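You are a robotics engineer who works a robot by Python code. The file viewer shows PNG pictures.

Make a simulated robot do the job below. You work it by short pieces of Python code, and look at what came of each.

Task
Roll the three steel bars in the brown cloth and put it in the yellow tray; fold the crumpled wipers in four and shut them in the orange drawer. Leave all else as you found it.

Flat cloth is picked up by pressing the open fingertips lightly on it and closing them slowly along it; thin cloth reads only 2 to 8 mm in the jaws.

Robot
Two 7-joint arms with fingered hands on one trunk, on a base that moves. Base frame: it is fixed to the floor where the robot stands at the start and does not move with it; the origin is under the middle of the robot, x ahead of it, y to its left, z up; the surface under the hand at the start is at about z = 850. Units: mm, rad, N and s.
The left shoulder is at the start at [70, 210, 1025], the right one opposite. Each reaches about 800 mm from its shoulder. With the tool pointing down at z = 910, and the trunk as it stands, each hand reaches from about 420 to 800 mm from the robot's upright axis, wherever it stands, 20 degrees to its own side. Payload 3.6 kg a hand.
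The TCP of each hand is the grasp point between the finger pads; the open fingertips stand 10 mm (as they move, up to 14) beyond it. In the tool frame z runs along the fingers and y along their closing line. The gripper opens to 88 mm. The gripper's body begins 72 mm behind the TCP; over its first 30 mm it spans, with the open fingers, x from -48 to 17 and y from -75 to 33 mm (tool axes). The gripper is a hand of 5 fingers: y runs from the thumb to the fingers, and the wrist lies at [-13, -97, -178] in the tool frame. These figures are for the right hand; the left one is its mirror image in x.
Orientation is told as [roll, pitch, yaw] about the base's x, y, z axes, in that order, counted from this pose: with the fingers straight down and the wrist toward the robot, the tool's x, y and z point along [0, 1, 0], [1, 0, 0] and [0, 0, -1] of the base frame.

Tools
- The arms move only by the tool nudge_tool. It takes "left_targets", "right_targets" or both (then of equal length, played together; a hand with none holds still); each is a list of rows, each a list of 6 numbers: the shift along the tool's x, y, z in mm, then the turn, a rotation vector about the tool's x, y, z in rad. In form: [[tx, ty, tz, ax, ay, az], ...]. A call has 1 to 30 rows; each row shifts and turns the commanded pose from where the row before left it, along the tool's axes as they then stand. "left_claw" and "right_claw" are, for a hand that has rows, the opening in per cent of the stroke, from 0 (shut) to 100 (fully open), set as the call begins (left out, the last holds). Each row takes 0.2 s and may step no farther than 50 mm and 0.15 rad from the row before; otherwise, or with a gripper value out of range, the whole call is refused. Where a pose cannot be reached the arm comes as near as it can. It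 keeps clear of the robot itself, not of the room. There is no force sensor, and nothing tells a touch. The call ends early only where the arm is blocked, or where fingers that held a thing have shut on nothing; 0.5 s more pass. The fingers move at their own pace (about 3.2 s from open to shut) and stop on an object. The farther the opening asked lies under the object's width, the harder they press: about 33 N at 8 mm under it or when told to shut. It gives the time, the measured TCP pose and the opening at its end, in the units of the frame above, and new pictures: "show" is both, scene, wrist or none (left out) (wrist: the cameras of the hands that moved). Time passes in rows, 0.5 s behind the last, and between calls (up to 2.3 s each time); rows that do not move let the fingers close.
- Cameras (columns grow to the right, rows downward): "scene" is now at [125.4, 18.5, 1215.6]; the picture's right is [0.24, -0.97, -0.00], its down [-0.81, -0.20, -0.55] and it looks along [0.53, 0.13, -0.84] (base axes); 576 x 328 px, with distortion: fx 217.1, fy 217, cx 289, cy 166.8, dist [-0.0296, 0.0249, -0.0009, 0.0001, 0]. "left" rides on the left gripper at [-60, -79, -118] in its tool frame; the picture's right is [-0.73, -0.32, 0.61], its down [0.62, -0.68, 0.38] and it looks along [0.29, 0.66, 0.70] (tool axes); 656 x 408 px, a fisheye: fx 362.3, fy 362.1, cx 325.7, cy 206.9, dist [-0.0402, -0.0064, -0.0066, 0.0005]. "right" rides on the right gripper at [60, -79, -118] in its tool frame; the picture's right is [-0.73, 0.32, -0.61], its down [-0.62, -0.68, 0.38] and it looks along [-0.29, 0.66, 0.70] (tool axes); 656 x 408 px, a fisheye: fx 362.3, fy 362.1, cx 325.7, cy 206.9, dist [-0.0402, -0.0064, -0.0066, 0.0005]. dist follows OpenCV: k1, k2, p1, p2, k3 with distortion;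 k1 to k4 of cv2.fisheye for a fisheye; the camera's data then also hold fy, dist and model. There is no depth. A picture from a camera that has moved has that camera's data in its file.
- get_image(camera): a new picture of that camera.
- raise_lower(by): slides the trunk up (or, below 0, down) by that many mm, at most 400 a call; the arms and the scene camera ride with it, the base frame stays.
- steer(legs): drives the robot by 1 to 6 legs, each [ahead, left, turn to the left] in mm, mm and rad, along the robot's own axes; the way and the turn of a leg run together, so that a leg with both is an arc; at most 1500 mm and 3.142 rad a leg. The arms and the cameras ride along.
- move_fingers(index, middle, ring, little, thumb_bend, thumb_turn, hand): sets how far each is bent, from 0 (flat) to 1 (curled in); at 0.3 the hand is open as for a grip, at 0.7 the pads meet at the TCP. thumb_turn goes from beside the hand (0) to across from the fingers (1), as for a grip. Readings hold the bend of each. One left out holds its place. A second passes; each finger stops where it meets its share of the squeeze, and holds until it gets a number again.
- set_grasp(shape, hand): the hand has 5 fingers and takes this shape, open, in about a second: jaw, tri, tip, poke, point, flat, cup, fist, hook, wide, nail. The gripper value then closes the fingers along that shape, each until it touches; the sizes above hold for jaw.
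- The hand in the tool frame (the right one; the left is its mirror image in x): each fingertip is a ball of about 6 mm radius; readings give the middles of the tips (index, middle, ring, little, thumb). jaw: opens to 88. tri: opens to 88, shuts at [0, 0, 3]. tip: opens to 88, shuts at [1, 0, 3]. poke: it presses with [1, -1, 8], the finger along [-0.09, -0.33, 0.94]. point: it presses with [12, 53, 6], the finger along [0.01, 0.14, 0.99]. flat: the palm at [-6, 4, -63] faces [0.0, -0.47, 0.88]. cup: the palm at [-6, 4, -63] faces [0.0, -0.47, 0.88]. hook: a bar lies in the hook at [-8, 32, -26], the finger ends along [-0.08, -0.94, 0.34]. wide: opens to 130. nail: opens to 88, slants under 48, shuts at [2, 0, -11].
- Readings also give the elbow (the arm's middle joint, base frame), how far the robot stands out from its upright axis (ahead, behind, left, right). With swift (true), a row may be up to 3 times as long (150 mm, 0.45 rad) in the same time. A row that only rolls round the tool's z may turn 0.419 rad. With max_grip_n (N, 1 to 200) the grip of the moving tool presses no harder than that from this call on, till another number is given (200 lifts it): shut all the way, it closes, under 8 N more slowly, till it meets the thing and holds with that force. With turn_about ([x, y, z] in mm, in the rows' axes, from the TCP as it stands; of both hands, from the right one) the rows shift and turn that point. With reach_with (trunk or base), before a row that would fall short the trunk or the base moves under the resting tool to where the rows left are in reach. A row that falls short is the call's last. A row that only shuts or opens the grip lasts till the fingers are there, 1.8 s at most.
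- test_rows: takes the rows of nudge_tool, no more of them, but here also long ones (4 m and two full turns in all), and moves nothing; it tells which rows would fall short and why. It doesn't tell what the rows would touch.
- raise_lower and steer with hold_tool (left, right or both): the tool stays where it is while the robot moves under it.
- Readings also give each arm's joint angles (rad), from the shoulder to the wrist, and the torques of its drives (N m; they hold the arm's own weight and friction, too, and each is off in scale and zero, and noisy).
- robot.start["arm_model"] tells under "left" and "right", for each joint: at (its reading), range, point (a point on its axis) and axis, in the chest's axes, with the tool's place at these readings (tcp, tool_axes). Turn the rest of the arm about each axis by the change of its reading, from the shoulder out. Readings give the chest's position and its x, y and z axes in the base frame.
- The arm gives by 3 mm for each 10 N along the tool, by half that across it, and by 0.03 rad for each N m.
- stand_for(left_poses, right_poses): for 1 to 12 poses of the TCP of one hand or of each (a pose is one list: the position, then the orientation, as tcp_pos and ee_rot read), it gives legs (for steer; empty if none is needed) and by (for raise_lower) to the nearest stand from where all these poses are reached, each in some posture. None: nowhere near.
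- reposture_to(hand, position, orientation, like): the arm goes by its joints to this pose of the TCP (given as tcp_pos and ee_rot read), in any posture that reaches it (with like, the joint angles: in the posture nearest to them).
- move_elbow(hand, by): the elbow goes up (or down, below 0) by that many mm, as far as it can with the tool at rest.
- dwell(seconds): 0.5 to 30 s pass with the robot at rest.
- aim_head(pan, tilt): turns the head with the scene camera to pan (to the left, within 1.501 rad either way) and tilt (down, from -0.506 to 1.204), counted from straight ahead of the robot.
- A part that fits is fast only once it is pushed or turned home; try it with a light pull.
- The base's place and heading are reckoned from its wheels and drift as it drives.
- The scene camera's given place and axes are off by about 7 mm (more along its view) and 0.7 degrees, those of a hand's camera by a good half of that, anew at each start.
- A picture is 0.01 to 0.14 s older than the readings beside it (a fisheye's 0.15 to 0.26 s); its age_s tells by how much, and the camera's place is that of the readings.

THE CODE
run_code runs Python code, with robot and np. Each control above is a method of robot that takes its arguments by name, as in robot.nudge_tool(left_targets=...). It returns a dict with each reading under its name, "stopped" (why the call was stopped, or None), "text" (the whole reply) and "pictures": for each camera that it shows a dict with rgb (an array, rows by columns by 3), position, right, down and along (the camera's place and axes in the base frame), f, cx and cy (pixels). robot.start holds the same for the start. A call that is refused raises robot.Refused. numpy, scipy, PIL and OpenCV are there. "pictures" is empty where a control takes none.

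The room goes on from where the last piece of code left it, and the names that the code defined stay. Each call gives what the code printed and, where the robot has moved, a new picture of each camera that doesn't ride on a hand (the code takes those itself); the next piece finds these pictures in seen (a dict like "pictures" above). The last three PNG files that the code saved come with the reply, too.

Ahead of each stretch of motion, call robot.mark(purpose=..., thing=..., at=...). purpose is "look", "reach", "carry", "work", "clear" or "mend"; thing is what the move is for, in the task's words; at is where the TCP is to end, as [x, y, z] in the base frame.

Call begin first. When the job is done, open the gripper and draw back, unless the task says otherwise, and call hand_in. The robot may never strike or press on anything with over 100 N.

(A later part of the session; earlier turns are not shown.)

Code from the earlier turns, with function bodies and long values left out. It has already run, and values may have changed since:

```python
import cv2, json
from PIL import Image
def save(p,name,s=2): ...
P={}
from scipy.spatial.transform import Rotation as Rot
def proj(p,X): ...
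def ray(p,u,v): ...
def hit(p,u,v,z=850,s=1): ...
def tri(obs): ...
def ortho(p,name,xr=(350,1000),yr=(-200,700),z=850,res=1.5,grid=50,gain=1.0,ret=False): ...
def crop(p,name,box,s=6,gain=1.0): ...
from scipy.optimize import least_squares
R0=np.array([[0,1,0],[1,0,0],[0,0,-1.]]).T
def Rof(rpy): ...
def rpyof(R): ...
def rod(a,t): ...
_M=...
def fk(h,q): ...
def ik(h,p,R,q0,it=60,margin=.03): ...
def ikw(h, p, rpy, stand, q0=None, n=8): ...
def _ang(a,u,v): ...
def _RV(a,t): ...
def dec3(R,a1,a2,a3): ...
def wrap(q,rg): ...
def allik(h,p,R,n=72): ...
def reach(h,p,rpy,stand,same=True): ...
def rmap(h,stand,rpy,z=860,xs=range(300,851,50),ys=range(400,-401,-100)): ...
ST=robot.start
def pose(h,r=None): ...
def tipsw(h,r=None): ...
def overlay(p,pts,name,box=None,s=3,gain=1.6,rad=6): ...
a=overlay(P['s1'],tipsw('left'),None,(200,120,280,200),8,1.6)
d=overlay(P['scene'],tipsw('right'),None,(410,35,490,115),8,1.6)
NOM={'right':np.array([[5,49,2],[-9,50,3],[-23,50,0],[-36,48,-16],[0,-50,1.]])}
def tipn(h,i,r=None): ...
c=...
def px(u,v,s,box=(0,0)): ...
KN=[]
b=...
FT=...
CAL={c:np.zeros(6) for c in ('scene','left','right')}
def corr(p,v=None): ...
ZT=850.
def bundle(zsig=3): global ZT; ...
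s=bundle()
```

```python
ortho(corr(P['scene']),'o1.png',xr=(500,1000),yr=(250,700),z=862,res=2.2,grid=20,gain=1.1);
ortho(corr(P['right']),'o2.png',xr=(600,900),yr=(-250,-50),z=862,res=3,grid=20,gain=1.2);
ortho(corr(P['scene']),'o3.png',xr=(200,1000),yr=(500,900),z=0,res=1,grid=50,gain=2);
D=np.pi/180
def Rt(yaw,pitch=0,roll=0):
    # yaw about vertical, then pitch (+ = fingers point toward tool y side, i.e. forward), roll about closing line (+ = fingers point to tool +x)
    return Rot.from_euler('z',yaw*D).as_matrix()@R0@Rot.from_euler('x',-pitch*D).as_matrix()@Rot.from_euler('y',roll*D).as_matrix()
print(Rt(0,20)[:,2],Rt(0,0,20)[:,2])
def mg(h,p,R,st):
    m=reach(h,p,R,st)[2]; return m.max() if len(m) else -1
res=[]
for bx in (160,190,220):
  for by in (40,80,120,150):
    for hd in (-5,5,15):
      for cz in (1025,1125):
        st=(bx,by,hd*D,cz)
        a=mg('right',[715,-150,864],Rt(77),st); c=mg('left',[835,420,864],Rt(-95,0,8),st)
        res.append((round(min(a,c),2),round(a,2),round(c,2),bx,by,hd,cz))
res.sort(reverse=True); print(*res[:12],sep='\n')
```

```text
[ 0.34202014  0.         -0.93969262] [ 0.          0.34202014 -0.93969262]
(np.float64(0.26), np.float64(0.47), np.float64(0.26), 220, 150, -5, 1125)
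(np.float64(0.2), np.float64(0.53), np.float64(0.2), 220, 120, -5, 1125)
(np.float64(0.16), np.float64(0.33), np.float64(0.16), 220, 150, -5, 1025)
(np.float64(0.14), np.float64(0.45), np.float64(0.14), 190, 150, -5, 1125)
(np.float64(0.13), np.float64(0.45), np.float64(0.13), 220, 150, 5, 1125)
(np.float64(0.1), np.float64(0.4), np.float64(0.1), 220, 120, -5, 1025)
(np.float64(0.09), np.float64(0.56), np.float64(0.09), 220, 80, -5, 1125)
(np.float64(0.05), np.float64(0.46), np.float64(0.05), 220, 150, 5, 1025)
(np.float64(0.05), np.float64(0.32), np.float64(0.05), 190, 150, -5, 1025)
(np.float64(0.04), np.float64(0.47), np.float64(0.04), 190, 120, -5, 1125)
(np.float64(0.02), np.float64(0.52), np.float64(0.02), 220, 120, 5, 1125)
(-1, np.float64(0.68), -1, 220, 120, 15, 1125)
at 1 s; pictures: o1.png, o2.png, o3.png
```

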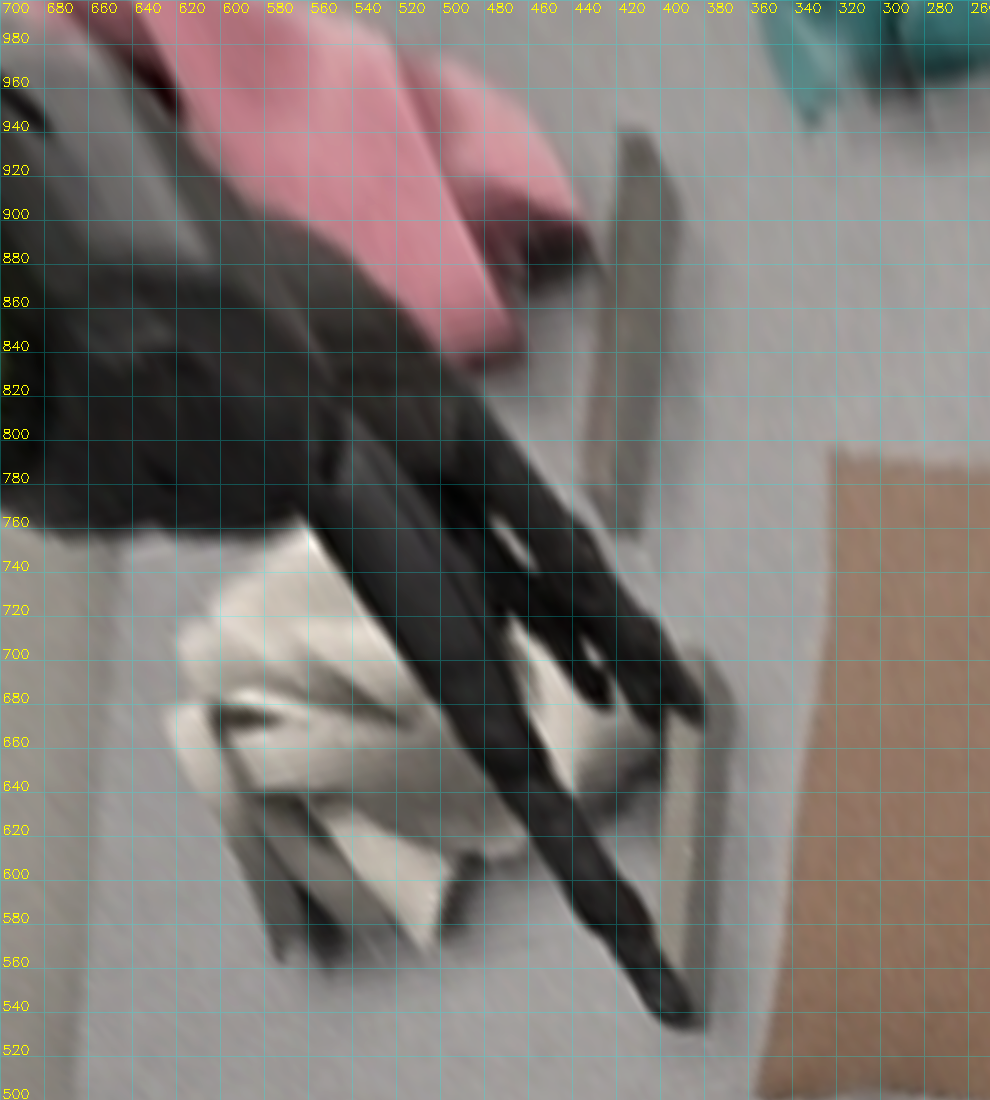

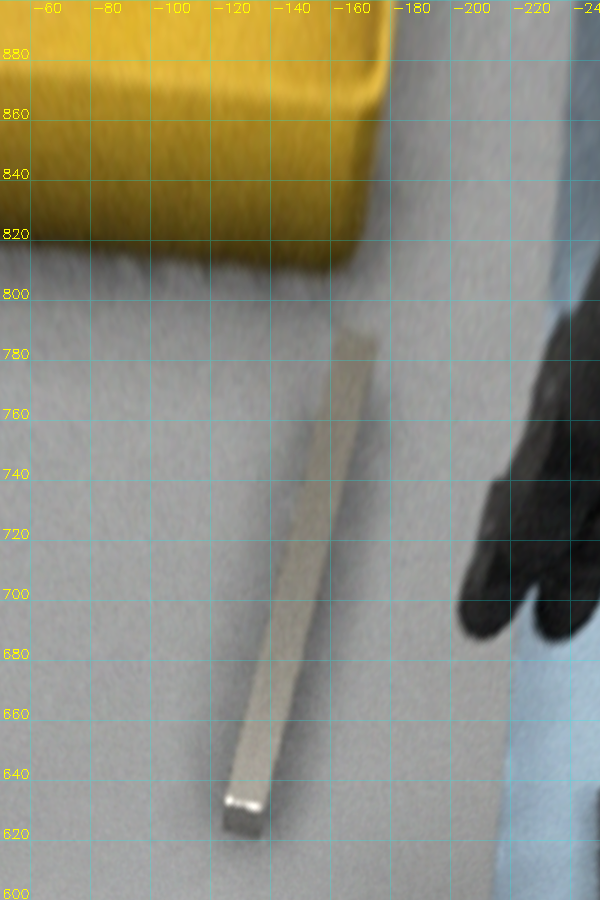

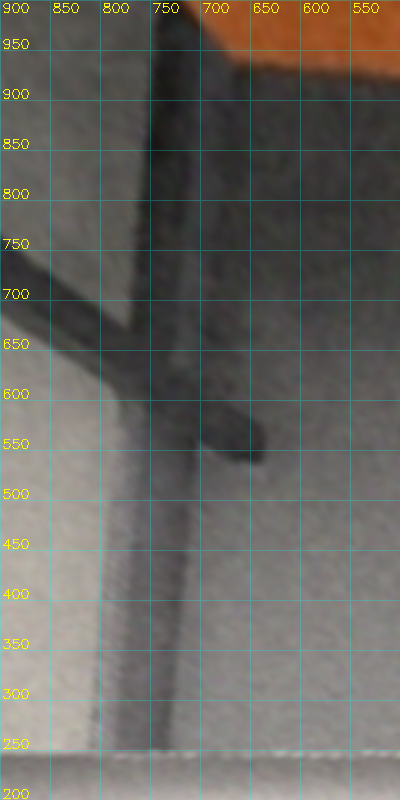

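```python
from scipy.spatial.transform import Slerp
CMD={h:pose(h) for h in ('left','right')}
TIPLOG=[]; PICS=[]
def upd(r,sync=False,quiet=False):
    global ST
    ST=r
    for h in ('left','right'):
        TIPLOG.append((h,r[h+'_shape'],r[h+'_finger_gap'],np.array(r[h+'_fingertips']),r[h+'_bend']))
        if sync: CMD[h]=pose(h)
    if r['stopped']: print('STOPPED',r['stopped'])
    if not quiet: status()
    return r
def wally(x): return 740-.088*(x-250)
def status():
    r=ST
    for h in ('left','right'):
        x,R=pose(h); c,Rc=CMD[h]
        print(h[0].upper(),x,'rpy',np.degrees(r[h+'_ee_rot']).round(1),'err',(x-c).round(1),round(np.degrees(np.linalg.norm(Rot.from_matrix(R@Rc.T).as_rotvec())),1),'gap',r[h+'_finger_gap'],'elb',r[h+'_elbow'],'q',np.round(r[h+'_joint angles'],2))
    print('base',r['robot x, y, heading'],'chest z',r['chest position'][2],'out',r['stands out'],'t',r['clock'])
def stand(): b=ST['robot x, y, heading']; return (b[0],b[1],b[2],ST['chest position'][2])
def pic(c,key=None):
    p=robot.get_image(camera=c)['pictures'][c]; p['cam']=c; p['st']=ST; PICS.append(p)
    if key: P[key]=p
    return corr(p)
def densify(start,wps,blend):
    pts=[start[0]]+[np.array(w[0],float) for w in wps]; Rs=[start[1]]
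    for w in wps: Rs.append(Rs[-1] if w[1] is None else w[1])
    return np.array(pts),Rs
def plan(paths,v=40,w=.13,blend=25,ease=True,vend=None):
    # paths: {hand:[(pos,R or None[,vmax]),...]} with the same number of waypoints
    hs=list(paths); n=len(paths[hs[0]]); dat={h:densify(CMD[h],paths[h],blend) for h in hs}
    T=[0]; 
    for i in range(n):
        t=1e-3
        for h in hs:
            pts,Rs=dat[h]; vv=paths[h][i][2] if len(paths[h][i])>2 else v
            t=max(t,np.linalg.norm(pts[i+1]-pts[i])/vv,np.linalg.norm(Rot.from_matrix(Rs[i].T@Rs[i+1]).as_rotvec())/w)
        T.append(T[-1]+t)
    T=np.array(T); Tt=T[-1]
    e=min(1.,Tt/2) if ease else 0
    N=max(1,int(np.ceil(Tt+e-1e-6))); tt=np.linspace(0,Tt+e,N+1)[1:]
    if e>0: ss=np.where(tt<e,tt**2/(2*e),np.where(tt>Tt,Tt-(Tt+e-tt)**2/(2*e),tt-e/2))
    else: ss=tt
    ss=np.clip(ss,0,Tt); out={}
    for h in hs:
        pts,Rs=dat[h]; sl=Slerp(T,Rot.from_matrix(np.array(Rs)))
        lin=lambda s:np.array([np.interp(s,T,pts[:,k]) for k in range(3)])
        Ps=[]
        for s in ss:
            p=lin(s)
            for i in range(1,n):
                l0=np.linalg.norm(pts[i]-pts[i-1]); l1=np.linalg.norm(pts[i+1]-pts[i])
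                a=(T[i]-T[i-1])*min(.5,blend/max(l0,1e-6)); b=(T[i+1]-T[i])*min(.5,blend/max(l1,1e-6))
                if blend>0 and T[i]-a<s<T[i]+b:
                    u=(s-T[i]+a)/(2*a) if s<T[i] else .5+(s-T[i])/(2*b)
                    p=(1-u)**2*lin(T[i]-a)+2*u*(1-u)*pts[i]+u*u*lin(T[i]+b)
            Ps.append(p)
        out[h]=list(zip(Ps,sl(ss).as_matrix()))
    return out
def torows(h,seq,start=None):
    p,R=start or CMD[h]; rows=[]
    for p2,R2 in seq:
        rows.append([float(a) for a in np.r_[R.T@(p2-p),Rot.from_matrix(R.T@R2).as_rotvec()]]); p,R=p2,R2
    return rows
def play(seqs,lc=None,rc=None,quiet=False,**kw):
    n=len(next(iter(seqs.values())))
    k=int(np.ceil(n/30)); m=int(np.ceil(n/k))
    for i in range(0,n,m):
        a={}
        for h,s in seqs.items():
            a[h+'_targets']=torows(h,s[i:i+m]); c=lc if h=='left' else rc
            if c is not None and i==0: a[h+'_claw']=float(np.clip(c/88*100,0,100))
        r=robot.nudge_tool(**a,**kw)
        for h,s in seqs.items(): CMD[h]=s[i:i+m][-1]
        upd(r,quiet=True)
        bad=[h for h in seqs if np.linalg.norm(pose(h)[0]-CMD[h][0])>12]
        if r['stopped'] or bad:
            print('SHORT',bad,r['text'][:700]); status()
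            for h in seqs: CMD[h]=pose(h)
            raise RuntimeError('move ended short')
    if not quiet: status()
    return r
def mkpaths(L,R):
    paths={}
    if L: paths['left']=L
    if R: paths['right']=R
    return paths
def go(L=None,R=None,lc=None,rc=None,v=40,w=.13,blend=25,ease=True,hold=0,quiet=False,**kw):
    s=plan(mkpaths(L,R),v,w,blend,ease)
    for h in s: s[h]=s[h]+[s[h][-1]]*hold
    return play(s,lc,rc,quiet,**kw)
def check(L=None,R=None,v=45,w=.14,blend=25):
    s=plan(mkpaths(L,R),v,w,blend,False); a={}
    for h in s:
        q=s[h]; st=int(np.ceil(len(q)/30)); q=q[::-1][::st][::-1]; a[h+'_targets']=torows(h,q)
    t=robot.test_rows(**a)['text']; print(t[:900])
def claw(lc=None,rc=None,n=1,quiet=False,**kw):
    s={}
    if lc is not None: s['left']=[CMD['left']]*n
    if rc is not None: s['right']=[CMD['right']]*n
    return play(s,lc,rc,quiet,**kw)
def legto(x,y,hd):
    b=ST['robot x, y, heading']; th=hd*D-b[2]; d=Rot.from_euler('z',-b[2]-th/2).apply([x-b[0],y-b[1],0])[:2]/np.sinc(th/2/np.pi)
    return [float(d[0]),float(d[1]),float(th)]
for cz in (1025,1075,1125,1175,1225):
    S1=(220,140,-5*D,cz); S2=(85,150,-5*D,cz)
    print(cz,np.round([mg('right',[710,-150,864],Rt(76.4),S1),mg('left',[845,424,864],Rt(-96.7,0,12),S1),mg('left',[625,396,864],Rt(-95.5),S2),
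      mg('left',[590,222,864],Rt(-6,0,12),S2),mg('right',[590,222,864],Rt(-6),S2),
      mg('left',[520,305,862],Rt(-6),S2),mg('right',[505,145,862],Rt(-6),S2),mg('left',[795,275,862],Rt(-6),S2),mg('right',[778,115,862],Rt(-6),S2)],2))
```

```text
1025 [0.37 0.16 0.21 0.27 0.14 0.06 0.37 0.52 0.36]
1075 [0.45 0.22 0.27 0.27 0.1  0.06 0.34 0.57 0.37]
1125 [ 0.51  0.26  0.32  0.26  0.06  0.11  0.3   0.62 -1.  ]
1175 [ 0.56  0.27  0.36  0.24  0.05  0.18  0.25  0.67 -1.  ]
1225 [ 0.6   0.27  0.41  0.24  0.07  0.28  0.21  0.74 -1.  ]
at 1 s; pictures: none, as the robot has not moved
```

```python
robot.mark(purpose="reach", thing="steel bars", at=[744,-80,962])
leg=legto(220,140,-5); print(leg)
r=upd(robot.steer(legs=[leg]),sync=True)
r=upd(robot.aim_head(pan=0.2,tilt=0.85),quiet=True)
s=pic('scene','s2'); l=pic('left','l2'); rr=pic('right','r2')
save(s,'a.png',2.5); save(l,'b.png',2); save(rr,'c.png',2)
```

```text
[210.30855920097156, 149.75337982673426, -0.08826646259971647]
L [716.4 384.6 964.6] rpy [ 0.1 -0.1 -5.3] err [0. 0. 0.] 0.0 gap 87.6 elb [397.0, 593.0, 1177.0] q [-0.26  2.1   0.42  2.13  1.57 -0.94  0.89]
R [737.1 -85.  963.8] rpy [ 0.1  0.  -5.2] err [0. 0. 0.] 0.0 gap 87.6 elb [438.0, -301.0, 1152.0] q [ 2.21  0.82 -1.99  1.93 -1.73  1.18 -2.  ]
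base [215.1, 140.2, -0.092] chest z 1024.6 out [600.0, 270.0, 550.0, 490.0] t 3.2
at 4 s; pictures: scene, a.png, b.png, c.png
```

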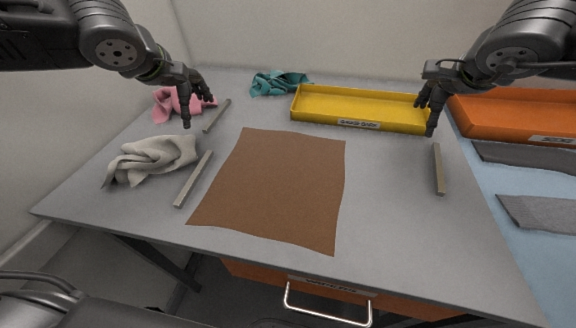

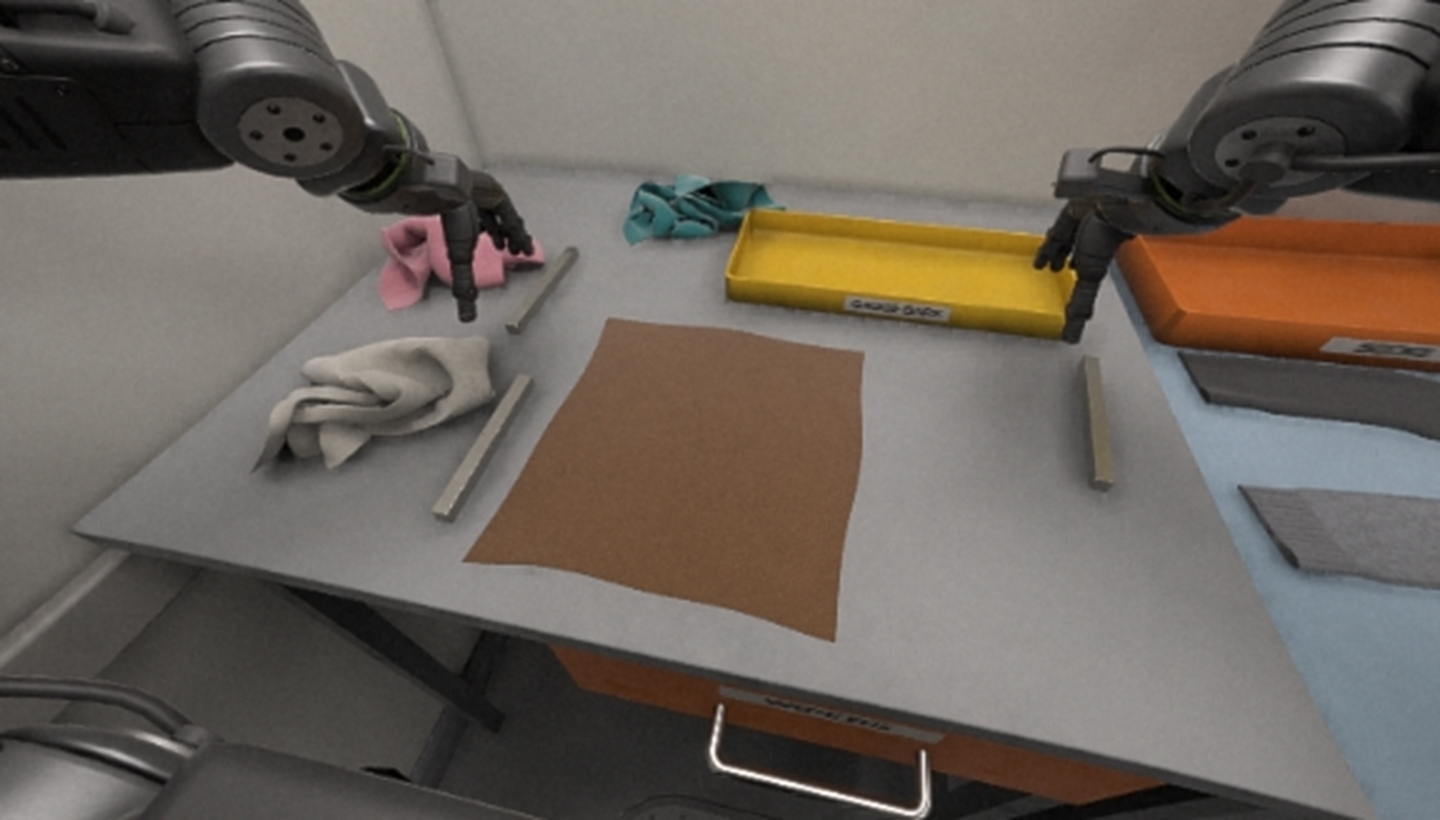

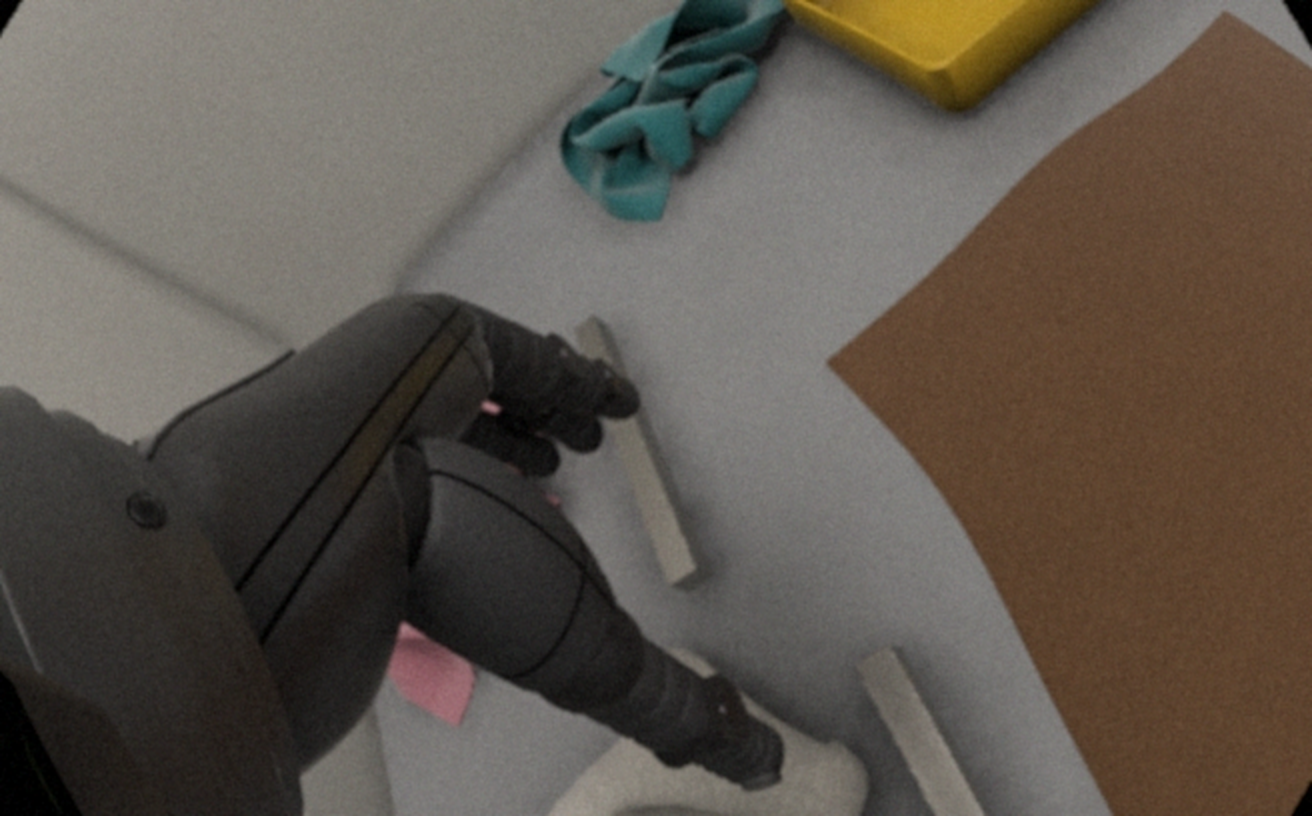

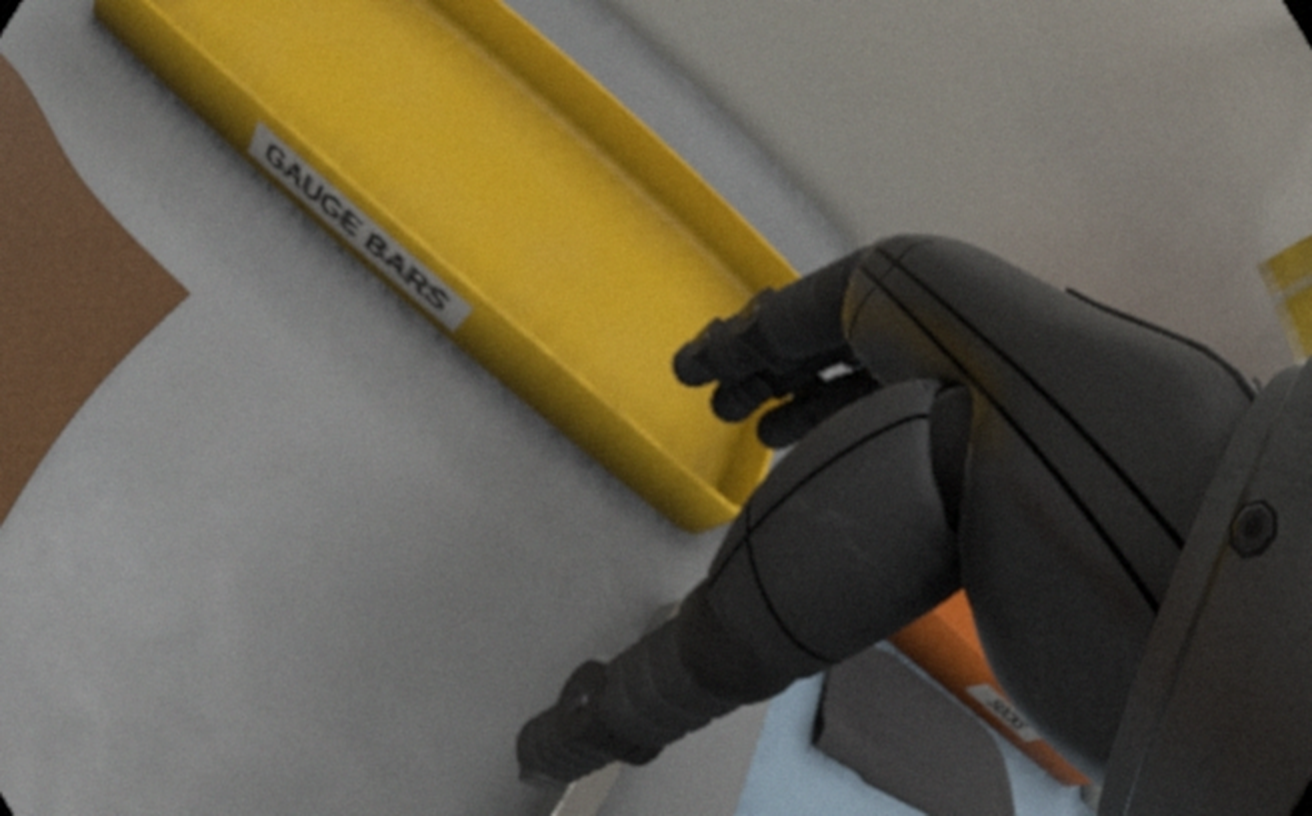

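```python
FT.update({
 'b1':(1,[('s2',608,318,2.5),('l2',826,361,2)]),
 'b2':(1,[('s2',864,352,2.5),('l2',1227,12,2),('r2',189,294,2)]),
 'Cnear':(0,[('s2',512,324,2.5),('l2',683,576,2)]),
 'Cfar':(0,[('s2',572,248,2.5),('l2',586,321,2)]),
 'Bfar':(0,[('s2',525,376,2.5),('l2',877,655,2)]),
 'labTL':(0,[('s2',846,297,2.5),('r2',260,122,2)]),
 'labBR':(0,[('s2',948,322,2.5),('r2',451,333,2)]),
})
def zooms(items,name,half=14,s=9,gain=1.4):
    ims=[]
    for p,uv in items:
        M=np.array([[s,0,-(uv[0]-half)*s],[0,s,-(uv[1]-half)*s]],float)
        im=cv2.warpAffine(np.clip(p['rgb']*float(gain),0,255).astype(np.uint8),M,(2*half*s,2*half*s),flags=cv2.INTER_CUBIC)
        cv2.drawMarker(im,(half*s,half*s),(255,0,0),cv2.MARKER_CROSS,16,1); ims.append(im)
    while len(ims)%5: ims.append(ims[0]*0)
    Image.fromarray(np.vstack([np.hstack(ims[i:i+5]) for i in range(0,len(ims),5)])).save(name)
zooms([(P[k],px(u,v,s)) for n in ('b1','b2','Cnear','Cfar','Bfar','labTL','labBR') for k,u,v,s in FT[n][1]],'a.png')
overlay(corr(P['s2']),np.r_[tipsw('left',P['s2']['st']),tipsw('right',P['s2']['st'])],'b.png',(160,70,460,150),5,1.6)
s=bundle()
```

```text
scene [ 0.59 -0.65  0.18] [-0.7  5.2 -5.6]
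left [ 0.16  0.09 -0.04] [ 0.4 -2.1 -5.5]
right [-0.17 -0.05  0.05] [-1.9  4.2  6.1]
ZT 849.3959746253148 rms 0.576726242822048 2.2257891434200503
FL [513.6 366.6 850.5]
FR [483.6  88.1 850.4]
BL [814.4 332.1 850.4]
BR [784.4  51.7 850.4]
hL [460.2 164.3 743.5]
dBL [472.5 298.3 693.8]
tFR [ 825.5 -171.   883.4]
tBR [ 956.  -180.9  894.2]
tabFR [ 422.2 -202.   849.4]
tabFL [505.4 686.2 849.4]
barA [ 633.4 -131.8  860. ]
b1 [814.4 330.9 850.4]
b2 [784.   49.8 850.3]
Cnear [775.6 426.  863.9]
Cfar [931.5 405.4 863.8]
Bfar [702.  381.5 862.6]
labTL [843.1  70.5 876.5]
labBR [827.8 -38.3 863.4]
at 4 s; pictures: a.png, b.png
```

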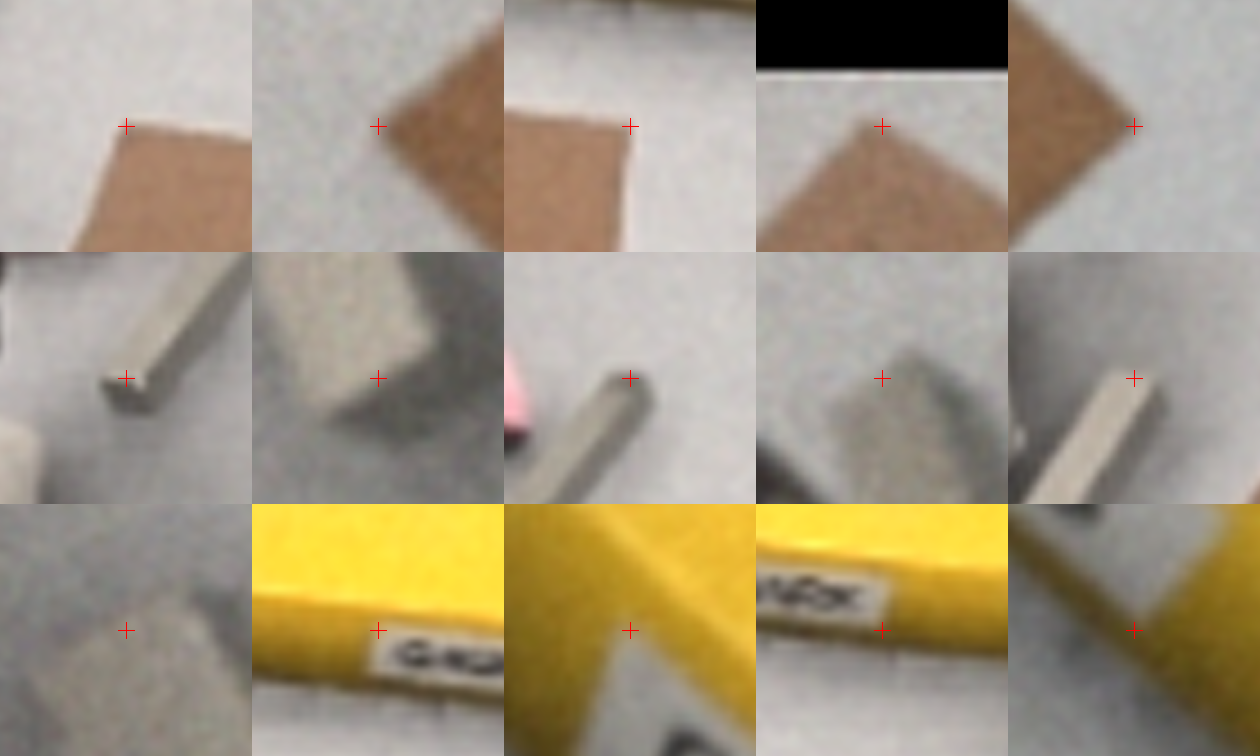

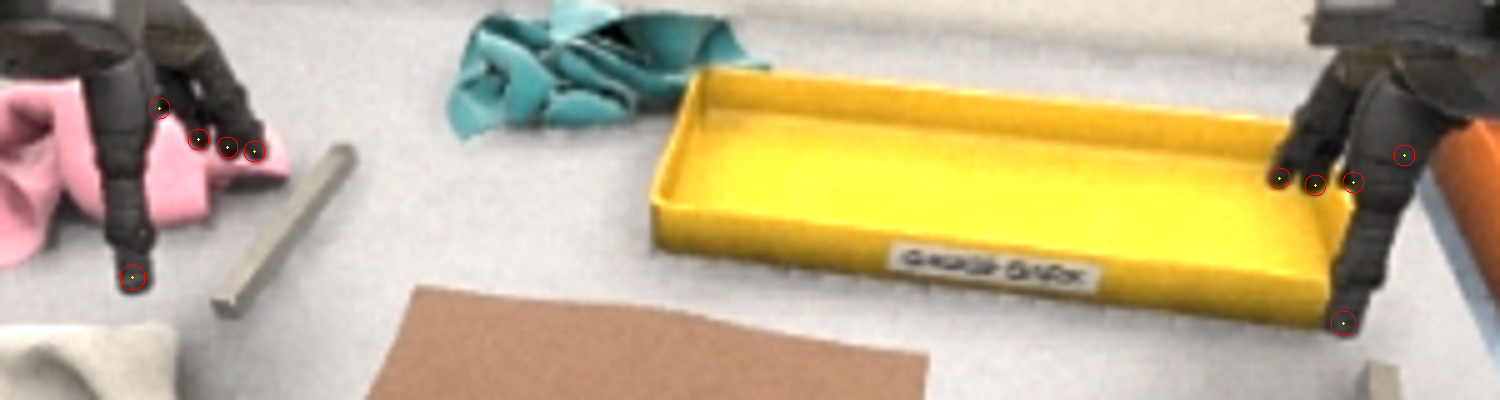

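```python
s=corr(P['s2'])
ortho(s,'a.png',xr=(460,1120),yr=(-240,700),z=850,res=1.5,gain=1.2);
print(hit(s,1103,481,862,2.5),hit(s,1091,356,862,2.5),hit(s,443,512,862,2.5),hit(s,525,376,862,2.5))
RA=Rt(76.4,0,8); RC=Rt(-97.6,0,12)
check(L=[([845,417,920],RC),([845,417,864],RC)],R=[([710,-151,920],RA),([710,-151,864],RA)])
```

```text
[ 631.33333917 -132.08308425  862.        ] [ 788.39033095 -173.02447352  862.        ] [545.6033735  392.95261136 862.        ] [702.10557736 382.82988602 862.        ]
right hand would fall short: row 6, 7, 8, 9, 10, 11, 12, 13 (row 6: joint 7 at its end (1 is at the shoulder); short by 3.0 mm and 0.07 rad; another posture of the arm reaches the last pose; with reach_with the robot looks for a place from which the rows are in reach)
left fingertips at the last pose, as now bent (base frame): [[835.0, 370.0, 860.0], [849.0, 367.0, 862.0], [862.0, 365.0, 868.0], [871.0, 366.0, 886.0], [853.0, 467.0, 862.0]]
right fingertips at the last pose, as now bent (base frame): [[718.0, -102.0, 862.0], [731.0, -104.0, 860.0], [745.0, -107.0, 861.0], [759.0, -113.0, 875.0], [699.0, -199.0, 863.0]]
at 4 s; pictures: scene, a.png
```

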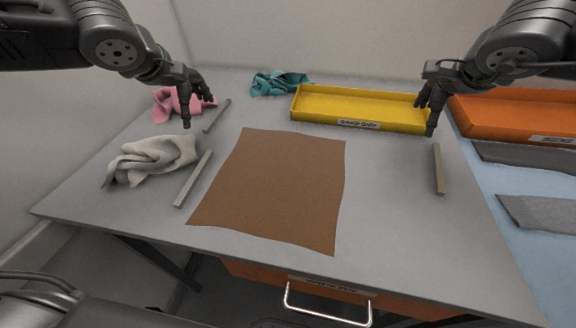

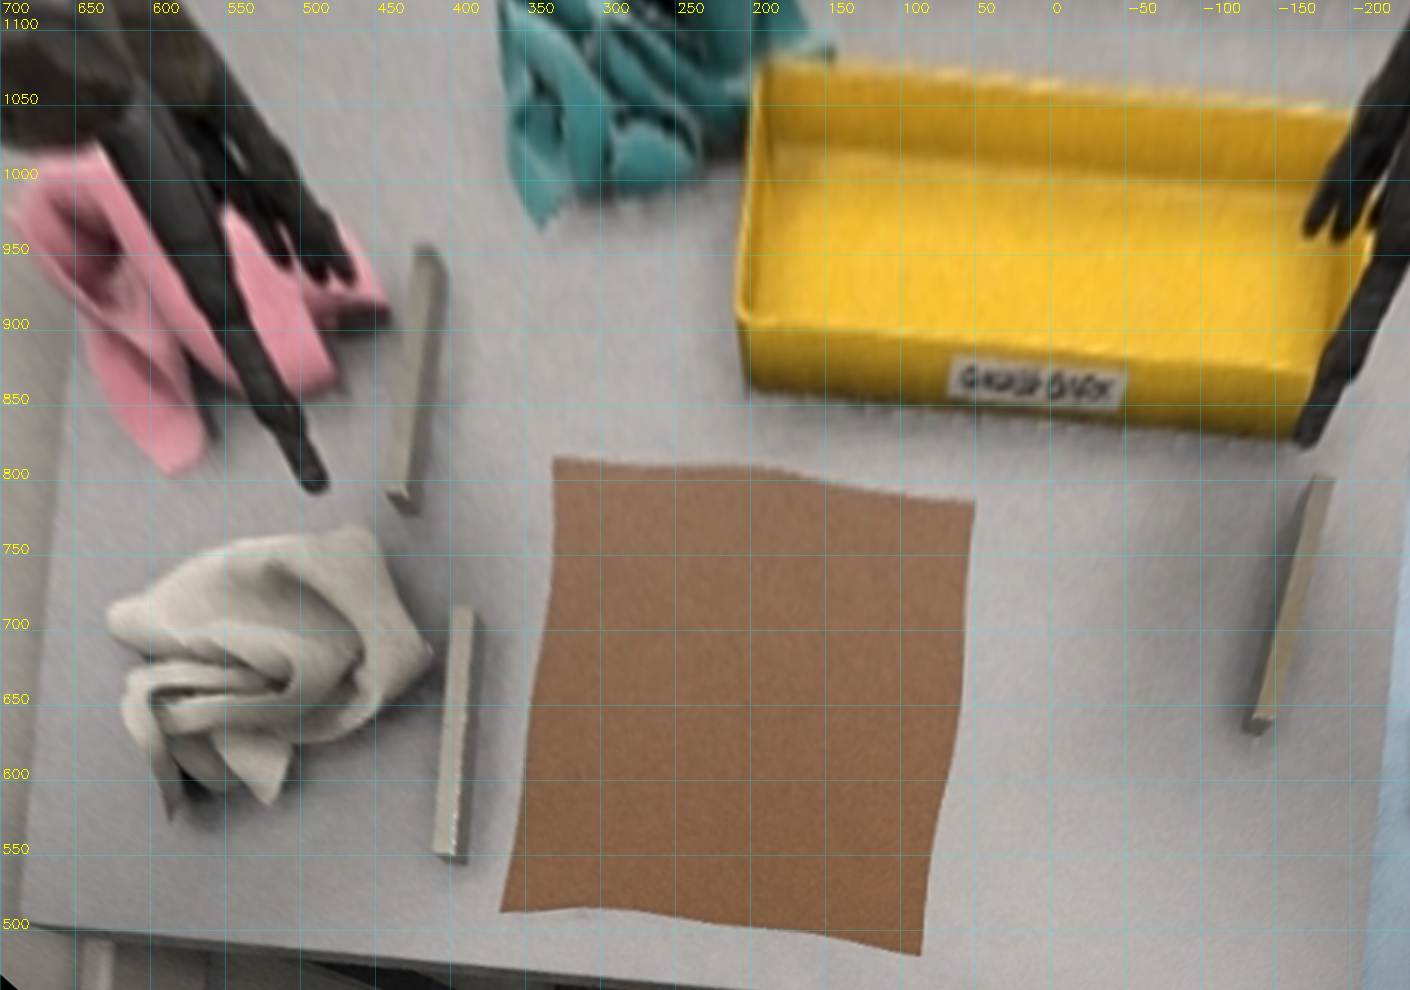

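```python
def sols(h,p,R,st=None,k=3):
    Q,E,m=reach(h,p,R,st or stand(),same=False)
    for sb in (0,1):
      for wb in (1,-1):
        ok=((Q[:,1]>np.pi/2)==sb)&(np.sign(Q[:,5])==wb)
        idx=np.where(ok)[0]
        if len(idx):
            idx=idx[np.argsort(E[idx,2])]; b=idx[m[idx].argmax()]
            for i in (idx[0],b,idx[-1]): print('  sh',sb,'wr',wb,Q[i].round(2),E[i].round(0),m[i].round(2))
print('A'); sols('right',[710,-151,864],RA)
S2=(85,150,-5*D,1025)
print('place'); sols('right',[590,215,864],Rt(-6,0,8),S2)
print('mid'); sols('right',[650,30,864],Rt(-6,0,0),S2)
print('C'); sols('left',[845,417,864],RC)
print('B'); sols('left',[624,388,864],Rt(-94),S2)
print('near'); sols('left',[520,305,862],Rt(-6),S2)
print('far'); sols('left',[795,275,862],Rt(-6),S2)
```

```text
A
  sh 0 wr 1 [ 1.54  0.96 -1.48  1.41 -0.99  1.37  2.17] [ 441. -327. 1021.] 0.04
  sh 0 wr 1 [ 2.05  0.85 -2.3   1.41 -0.51  1.14  1.9 ] [ 445. -310. 1108.] 0.27
  sh 0 wr 1 [ 2.16  0.77 -2.51  1.41 -0.33  1.09  1.78] [ 450. -295. 1133.] 0.06
  sh 0 wr -1 [ 1.54  0.96 -1.48  1.41  2.15 -1.37 -0.98] [ 441. -327. 1021.] 0.04
  sh 0 wr -1 [ 1.98  0.89 -2.18  1.41  2.55 -1.17 -1.19] [ 443. -316. 1094.] 0.24
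  sh 0 wr -1 [ 2.16  0.77 -2.51  1.41  2.81 -1.09 -1.36] [ 450. -295. 1133.] 0.05
  sh 1 wr 1 [-1.09  2.29  0.84  1.41 -0.51  1.14  1.9 ] [ 445. -310. 1108.] 0.06
  sh 1 wr 1 [-0.99  2.37  0.63  1.41 -0.33  1.09  1.78] [ 450. -295. 1133.] 0.17
  sh 1 wr 1 [-0.88  2.52  0.36  1.41 -0.04  1.06  1.59] [ 460. -266. 1166.] 0.05
  sh 1 wr -1 [-1.09  2.29  0.84  1.41  2.63 -1.14 -1.24] [ 445. -310. 1108.] 0.06
  sh 1 wr -1 [-1.04  2.33  0.73  1.41  2.72 -1.11 -1.3 ] [ 447. -303. 1121.] 0.12
  sh 1 wr -1 [-0.99  2.37  0.63  1.41  2.81 -1.09 -1.36] [ 450. -295. 1133.] 0.05
place
  sh 0 wr 1 [ 1.7   0.11 -1.67  1.71 -2.11  1.4  -1.41] [ 438.  -99. 1063.] 0.02
  sh 0 wr 1 [ 2.07  0.   -2.05  1.71 -1.83  1.03 -1.24] [ 411.  -66. 1161.] 0.39
  sh 0 wr 1 [ 2.13 -0.03 -2.11  1.71 -1.79  0.96 -1.22] [ 403.  -56. 1174.] 0.38
  sh 0 wr -1 [ 1.7   0.11 -1.67  1.71  1.03 -1.4   1.74] [ 438.  -99. 1063.] 0.02
  sh 0 wr -1 [ 2.07  0.   -2.05  1.71  1.31 -1.03  1.9 ] [ 411.  -66. 1161.] 0.39
  sh 0 wr -1 [ 2.13 -0.03 -2.11  1.71  1.35 -0.96  1.92] [ 403.  -56. 1174.] 0.38
mid
  sh 0 wr 1 [ 1.59  0.54 -1.55  1.75 -2.16  1.39 -1.87] [ 400. -222. 1032.] 0.02
  sh 0 wr 1 [ 2.02  0.44 -2.1   1.75 -1.9   1.03 -1.68] [ 390. -196. 1137.] 0.39
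  sh 0 wr 1 [ 2.31  0.17 -2.54  1.75 -1.65  0.62 -1.57] [ 370. -123. 1215.] 0.02
  sh 0 wr -1 [ 1.59  0.54 -1.55  1.75  0.98 -1.39  1.27] [ 400. -222. 1032.] 0.02
  sh 0 wr -1 [ 2.02  0.44 -2.1   1.75  1.24 -1.02  1.46] [ 390. -196. 1137.] 0.39
  sh 0 wr -1 [ 2.31  0.17 -2.54  1.75  1.49 -0.62  1.58] [ 370. -123. 1215.] 0.02
C
  sh 0 wr 1 [ 1.62  0.86 -1.61  0.94 -0.9   1.4   1.48] [ 541.  536. 1034.] 0.02
  sh 0 wr 1 [ 1.93  0.78 -2.31  0.94 -0.38  1.25  1.28] [ 545.  521. 1089.] 0.16
  sh 0 wr 1 [ 2.    0.72 -2.51  0.94 -0.2   1.23  1.2 ] [ 548.  511. 1105.] 0.05
  sh 0 wr -1 [ 1.62  0.86 -1.61  0.94  2.24 -1.4  -1.66] [ 541.  536. 1034.] 0.02
  sh 0 wr -1 [ 1.89  0.8  -2.2   0.94  2.67 -1.27 -1.82] [ 544.  526. 1081.] 0.14
  sh 0 wr -1 [ 1.97  0.75 -2.41  0.94  2.85 -1.24 -1.9 ] [ 546.  516. 1097.] 0.01
  sh 1 wr 1 [-1.14  2.42  0.63  0.94 -0.2   1.23  1.2 ] [ 548.  511. 1105.] 0.01
  sh 1 wr 1 [-1.09  2.49  0.44  0.94 -0.02  1.22  1.12] [ 552.  497. 1118.] 0.06
  sh 1 wr 1 [-1.06  2.56  0.27  0.94  0.17  1.23  1.03] [ 556.  482. 1129.] 0.01
B
  sh 0 wr 1 [ 1.6   1.05 -1.56  1.43 -0.96  1.37  1.91] [ 370.  588. 1031.] 0.05
  sh 0 wr 1 [ 2.08  0.95 -2.3   1.43 -0.57  1.17  1.69] [ 372.  573. 1104.] 0.25
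  sh 0 wr 1 [ 2.2   0.86 -2.53  1.43 -0.39  1.11  1.58] [ 375.  559. 1131.] 0.03
  sh 0 wr -1 [ 1.6   1.05 -1.56  1.43  2.18 -1.37 -1.23] [ 370.  588. 1031.] 0.05
  sh 0 wr -1 [ 2.08  0.95 -2.3   1.43  2.58 -1.17 -1.45] [ 372.  573. 1104.] 0.25
  sh 0 wr -1 [ 2.2   0.86 -2.53  1.43  2.75 -1.11 -1.56] [ 375.  559. 1131.] 0.03
  sh 1 wr 1 [-1.14  2.16  0.97  1.43 -0.65  1.2   1.75] [ 371.  578. 1090.] 0.01
  sh 1 wr 1 [-0.9   2.32  0.51  1.43 -0.3   1.09  1.52] [ 377.  550. 1143.] 0.24
  sh 1 wr 1 [-0.8   2.53  0.17  1.43  0.09  1.07  1.26] [ 388.  506. 1182.] 0.03
  sh 1 wr -1 [-1.14  2.16  0.97  1.43  2.49 -1.2  -1.4 ] [ 371.  578. 1090.] 0.01
  sh 1 wr -1 [-1.    2.23  0.72  1.43  2.66 -1.14 -1.5 ] [ 373.  566. 1118.] 0.15
  sh 1 wr -1 [-0.9   2.32  0.51  1.43  2.85 -1.09 -1.62] [ 377.  550. 1143.] 0.02
near
  sh 0 wr 1 [ 1.7   1.16 -1.65  2.46 -2.13  1.38 -1.8 ] [ 342.  608. 1043.] 0.03
  sh 0 wr 1 [ 1.89  1.14 -1.86  2.46 -2.12  1.31 -1.75] [ 341.  607. 1066.] 0.06
  sh 0 wr 1 [ 2.43  0.96 -2.47  2.46 -2.09  1.02 -1.57] [ 333.  580. 1156.] 0.06
  sh 0 wr -1 [ 1.7   1.16 -1.65  2.46  1.01 -1.38  1.35] [ 342.  608. 1043.] 0.03
  sh 0 wr -1 [ 1.89  1.14 -1.86  2.46  1.02 -1.31  1.39] [ 341.  607. 1066.] 0.06
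  sh 0 wr -1 [ 2.43  0.96 -2.47  2.46  1.05 -1.02  1.58] [ 333.  580. 1156.] 0.06
  sh 1 wr 1 [-1.08  2.03  1.09  2.46 -2.11  1.24 -1.71] [ 339.  603. 1090.] 0.06
  sh 1 wr 1 [-1.08  2.03  1.09  2.46 -2.11  1.24 -1.71] [ 339.  603. 1090.] 0.06
  sh 1 wr 1 [-0.45  2.54  0.31  2.46 -2.17  0.67 -1.27] [ 321.  506. 1247.] 0.02
  sh 1 wr -1 [-1.08  2.03  1.09  2.46  1.03 -1.24  1.44] [ 339.  603. 1090.] 0.06
  sh 1 wr -1 [-1.08  2.03  1.09  2.46  1.03 -1.24  1.44] [ 339.  603. 1090.] 0.06
  sh 1 wr -1 [-0.45  2.54  0.31  2.46  0.97 -0.67  1.87] [ 321.  506. 1247.] 0.02
far
  sh 0 wr 1 [ 1.2   0.4  -0.77  1.16 -2.47  1.39 -2.7 ] [457. 428. 941.] 0.02
  sh 0 wr 1 [ 1.84  0.49 -2.04  1.16 -1.64  0.84 -2.39] [ 456.  451. 1089.] 0.52
  sh 0 wr 1 [ 2.04  0.34 -2.49  1.16 -1.24  0.6  -2.43] [ 451.  416. 1137.] 0.07
  sh 0 wr -1 [ 1.2   0.4  -0.77  1.16  0.67 -1.39  0.44] [457. 428. 941.] 0.02
  sh 0 wr -1 [ 1.84  0.49 -2.04  1.16  1.5  -0.84  0.76] [ 456.  451. 1089.] 0.52
  sh 0 wr -1 [ 2.04  0.34 -2.49  1.16  1.9  -0.6   0.71] [ 451.  416. 1137.] 0.07
at 4 s; pictures: none, as the robot has not moved
```

```python
check(L=[([845,417,920],RC),([845,417,864],RC)])
def mgb(h,p,R,st,sb=0,wb=-1):
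    Q,E,m=reach(h,p,R,st,same=False); ok=((Q[:,1]>np.pi/2)==sb)&(np.sign(Q[:,5])==wb)
    return m[ok].max() if ok.any() else -1
def rmap(h,st,R,sb=0,z=862,xs=range(350,801,50),ys=range(400,-201,-100)):
    print('     '+' '.join('%4d'%y for y in ys))
    for x in list(xs)[::-1]:
        print('%4d '%x+' '.join(('%4.2f'%m if m>0 else '  . ') for m in (mgb(h,[x,y,z],R,st,sb) for y in ys)))
for sb in (1,0):
  for cz in (1025,1150):
    print('sb',sb,cz); rmap('left',(0,0,0,cz),Rt(0),sb)
q0=np.array(ST['left_joint angles']); st=stand(); Rb=Rot.from_euler('z',st[2]).as_matrix(); o=np.array([st[0],st[1],st[3]])
Q,E,m=reach('left',[835,417,950],RC,st,False); ok=(Q[:,1]<1.57)&(Q[:,5]<0); q1=Q[ok][m[ok].argmax()]; print(q1)
for s_ in np.linspace(0,1,9):
    x,R,pts,_=fk('left',q0+(q1-q0)*s_); print((Rb@x+o).round(0),(Rb@pts[3]+o).round(0),(Rb@pts[5]+o).round(0))
```

```text
every row is in reach
left fingertips at the last pose, as now bent (base frame): [[835.0, 370.0, 860.0], [849.0, 367.0, 862.0], [862.0, 365.0, 868.0], [871.0, 366.0, 886.0], [853.0, 467.0, 862.0]]
sb 1 1025
      400  300  200  100    0 -100 -200
 800   .    .    .    .    .    .    . 
 750   .    .    .    .    .    .    . 
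 700   .    .    .    .    .    .    . 
 650 0.16 0.12 0.00   .    .    .    . 
 600 0.32 0.23 0.11   .    .    .    . 
 550 0.50 0.35 0.20 0.00   .    .    . 
 500 0.60 0.43 0.26 0.06   .    .    . 
 450 0.42 0.24 0.17 0.09   .    .    . 
 400 0.27 0.06   .  0.05   .    .    . 
 350 0.13   .    .    .    .    .    . 
sb 1 1150
      400  300  200  100    0 -100 -200
 800   .    .    .    .    .    .    . 
 750   .    .    .    .    .    .    . 
 700   .    .    .    .    .    .    . 
 650   .    .    .    .    .    .    . 
 600 0.08 0.06   .    .    .    .    . 
 550 0.22 0.15 0.00   .    .    .    . 
 500 0.37 0.24 0.08   .    .    .    . 
 450 0.49 0.31 0.13   .    .    .    . 
 400 0.34 0.15 0.07   .    .    .    . 
 350 0.21   .    .    .    .    .    . 
sb 0 1025
      400  300  200  100    0 -100 -200
 800   .    .    .    .    .    .    . 
 750   .  0.45 0.55 0.47   .    .    . 
 700 0.57 0.55 0.53 0.52 0.42   .    . 
 650 0.57 0.55 0.50 0.49 0.44   .    . 
 600 0.52 0.48 0.47 0.45 0.43 0.17   . 
 550 0.46 0.46 0.43 0.40 0.40 0.26   . 
 500 0.38 0.37 0.34 0.35 0.37 0.26   . 
 450 0.30 0.24 0.17 0.23 0.36 0.20   . 
 400 0.27 0.06   .  0.05 0.25 0.08   . 
 350 0.13   .    .    .  0.11   .    . 
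sb 0 1150
      400  300  200  100    0 -100 -200
 800   .    .    .    .    .    .    . 
 750   .    .  0.41   .    .    .    . 
 700 0.64 0.72 0.65 0.62 0.40   .    . 
 650 0.75 0.68 0.60 0.56 0.51   .    . 
 600 0.74 0.66 0.54 0.49 0.45   .    . 
 550 0.71 0.58 0.48 0.41 0.39 0.27   . 
 500 0.67 0.49 0.42 0.33 0.34 0.23   . 
 450 0.49 0.31 0.25 0.27 0.28 0.09   . 
 400 0.34 0.15 0.07 0.14 0.24   .    . 
 350 0.21   .    .    .  0.19   .    . 
[ 2.10416501  0.77333693 -2.32359043  0.94555406  2.74703802 -1.37902655
 -1.7514128 ]
[713. 387. 966.] [ 394.  594. 1178.] [ 617.  408. 1143.]
[706. 482. 953.] [ 353.  625. 1137.] [ 622.  510. 1136.]
[693. 528. 914.] [ 339.  643. 1084.] [ 626.  586. 1096.]
[694. 526. 868.] [ 353.  647. 1034.] [ 645.  622. 1039.]
[709. 491. 833.] [ 391.  637. 1000.] [683. 618. 989.]
[733. 447. 821.] [440. 616. 992.] [730. 588. 967.]
[764. 413. 833.] [ 488.  588. 1014.] [777. 551. 980.]
[799. 401. 872.] [ 522.  556. 1062.] [ 811.  525. 1032.]
[835. 417. 950.] [ 531.  522. 1128.] [ 823.  516. 1127.]
at 4 s; pictures: scene
```

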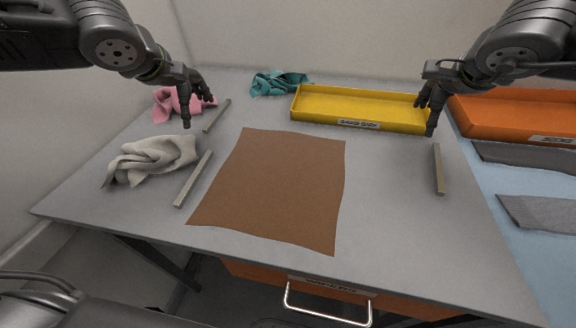

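```python
s=corr(P['s2'])
for z in (0,150,300): print(z,hit(s,690,795,z,2.5).round(0),hit(s,625,815,z,2.5).round(0))
ortho(s,'a.png',xr=(350,1000),yr=(-400,800),z=0,res=1,gain=2.5);
ortho(corr(P['scene']),'b.png',xr=(200,700),yr=(-400,400),z=0,res=1.4,gain=2.5);
save(P['left'],'c.png',2)
```

```text
0 [478. 234.   0.] [434. 349.   0.]
150 [461. 223. 150.] [423. 324. 150.]
300 [445. 212. 300.] [412. 299. 300.]
at 4 s; pictures: a.png, b.png, c.png
```

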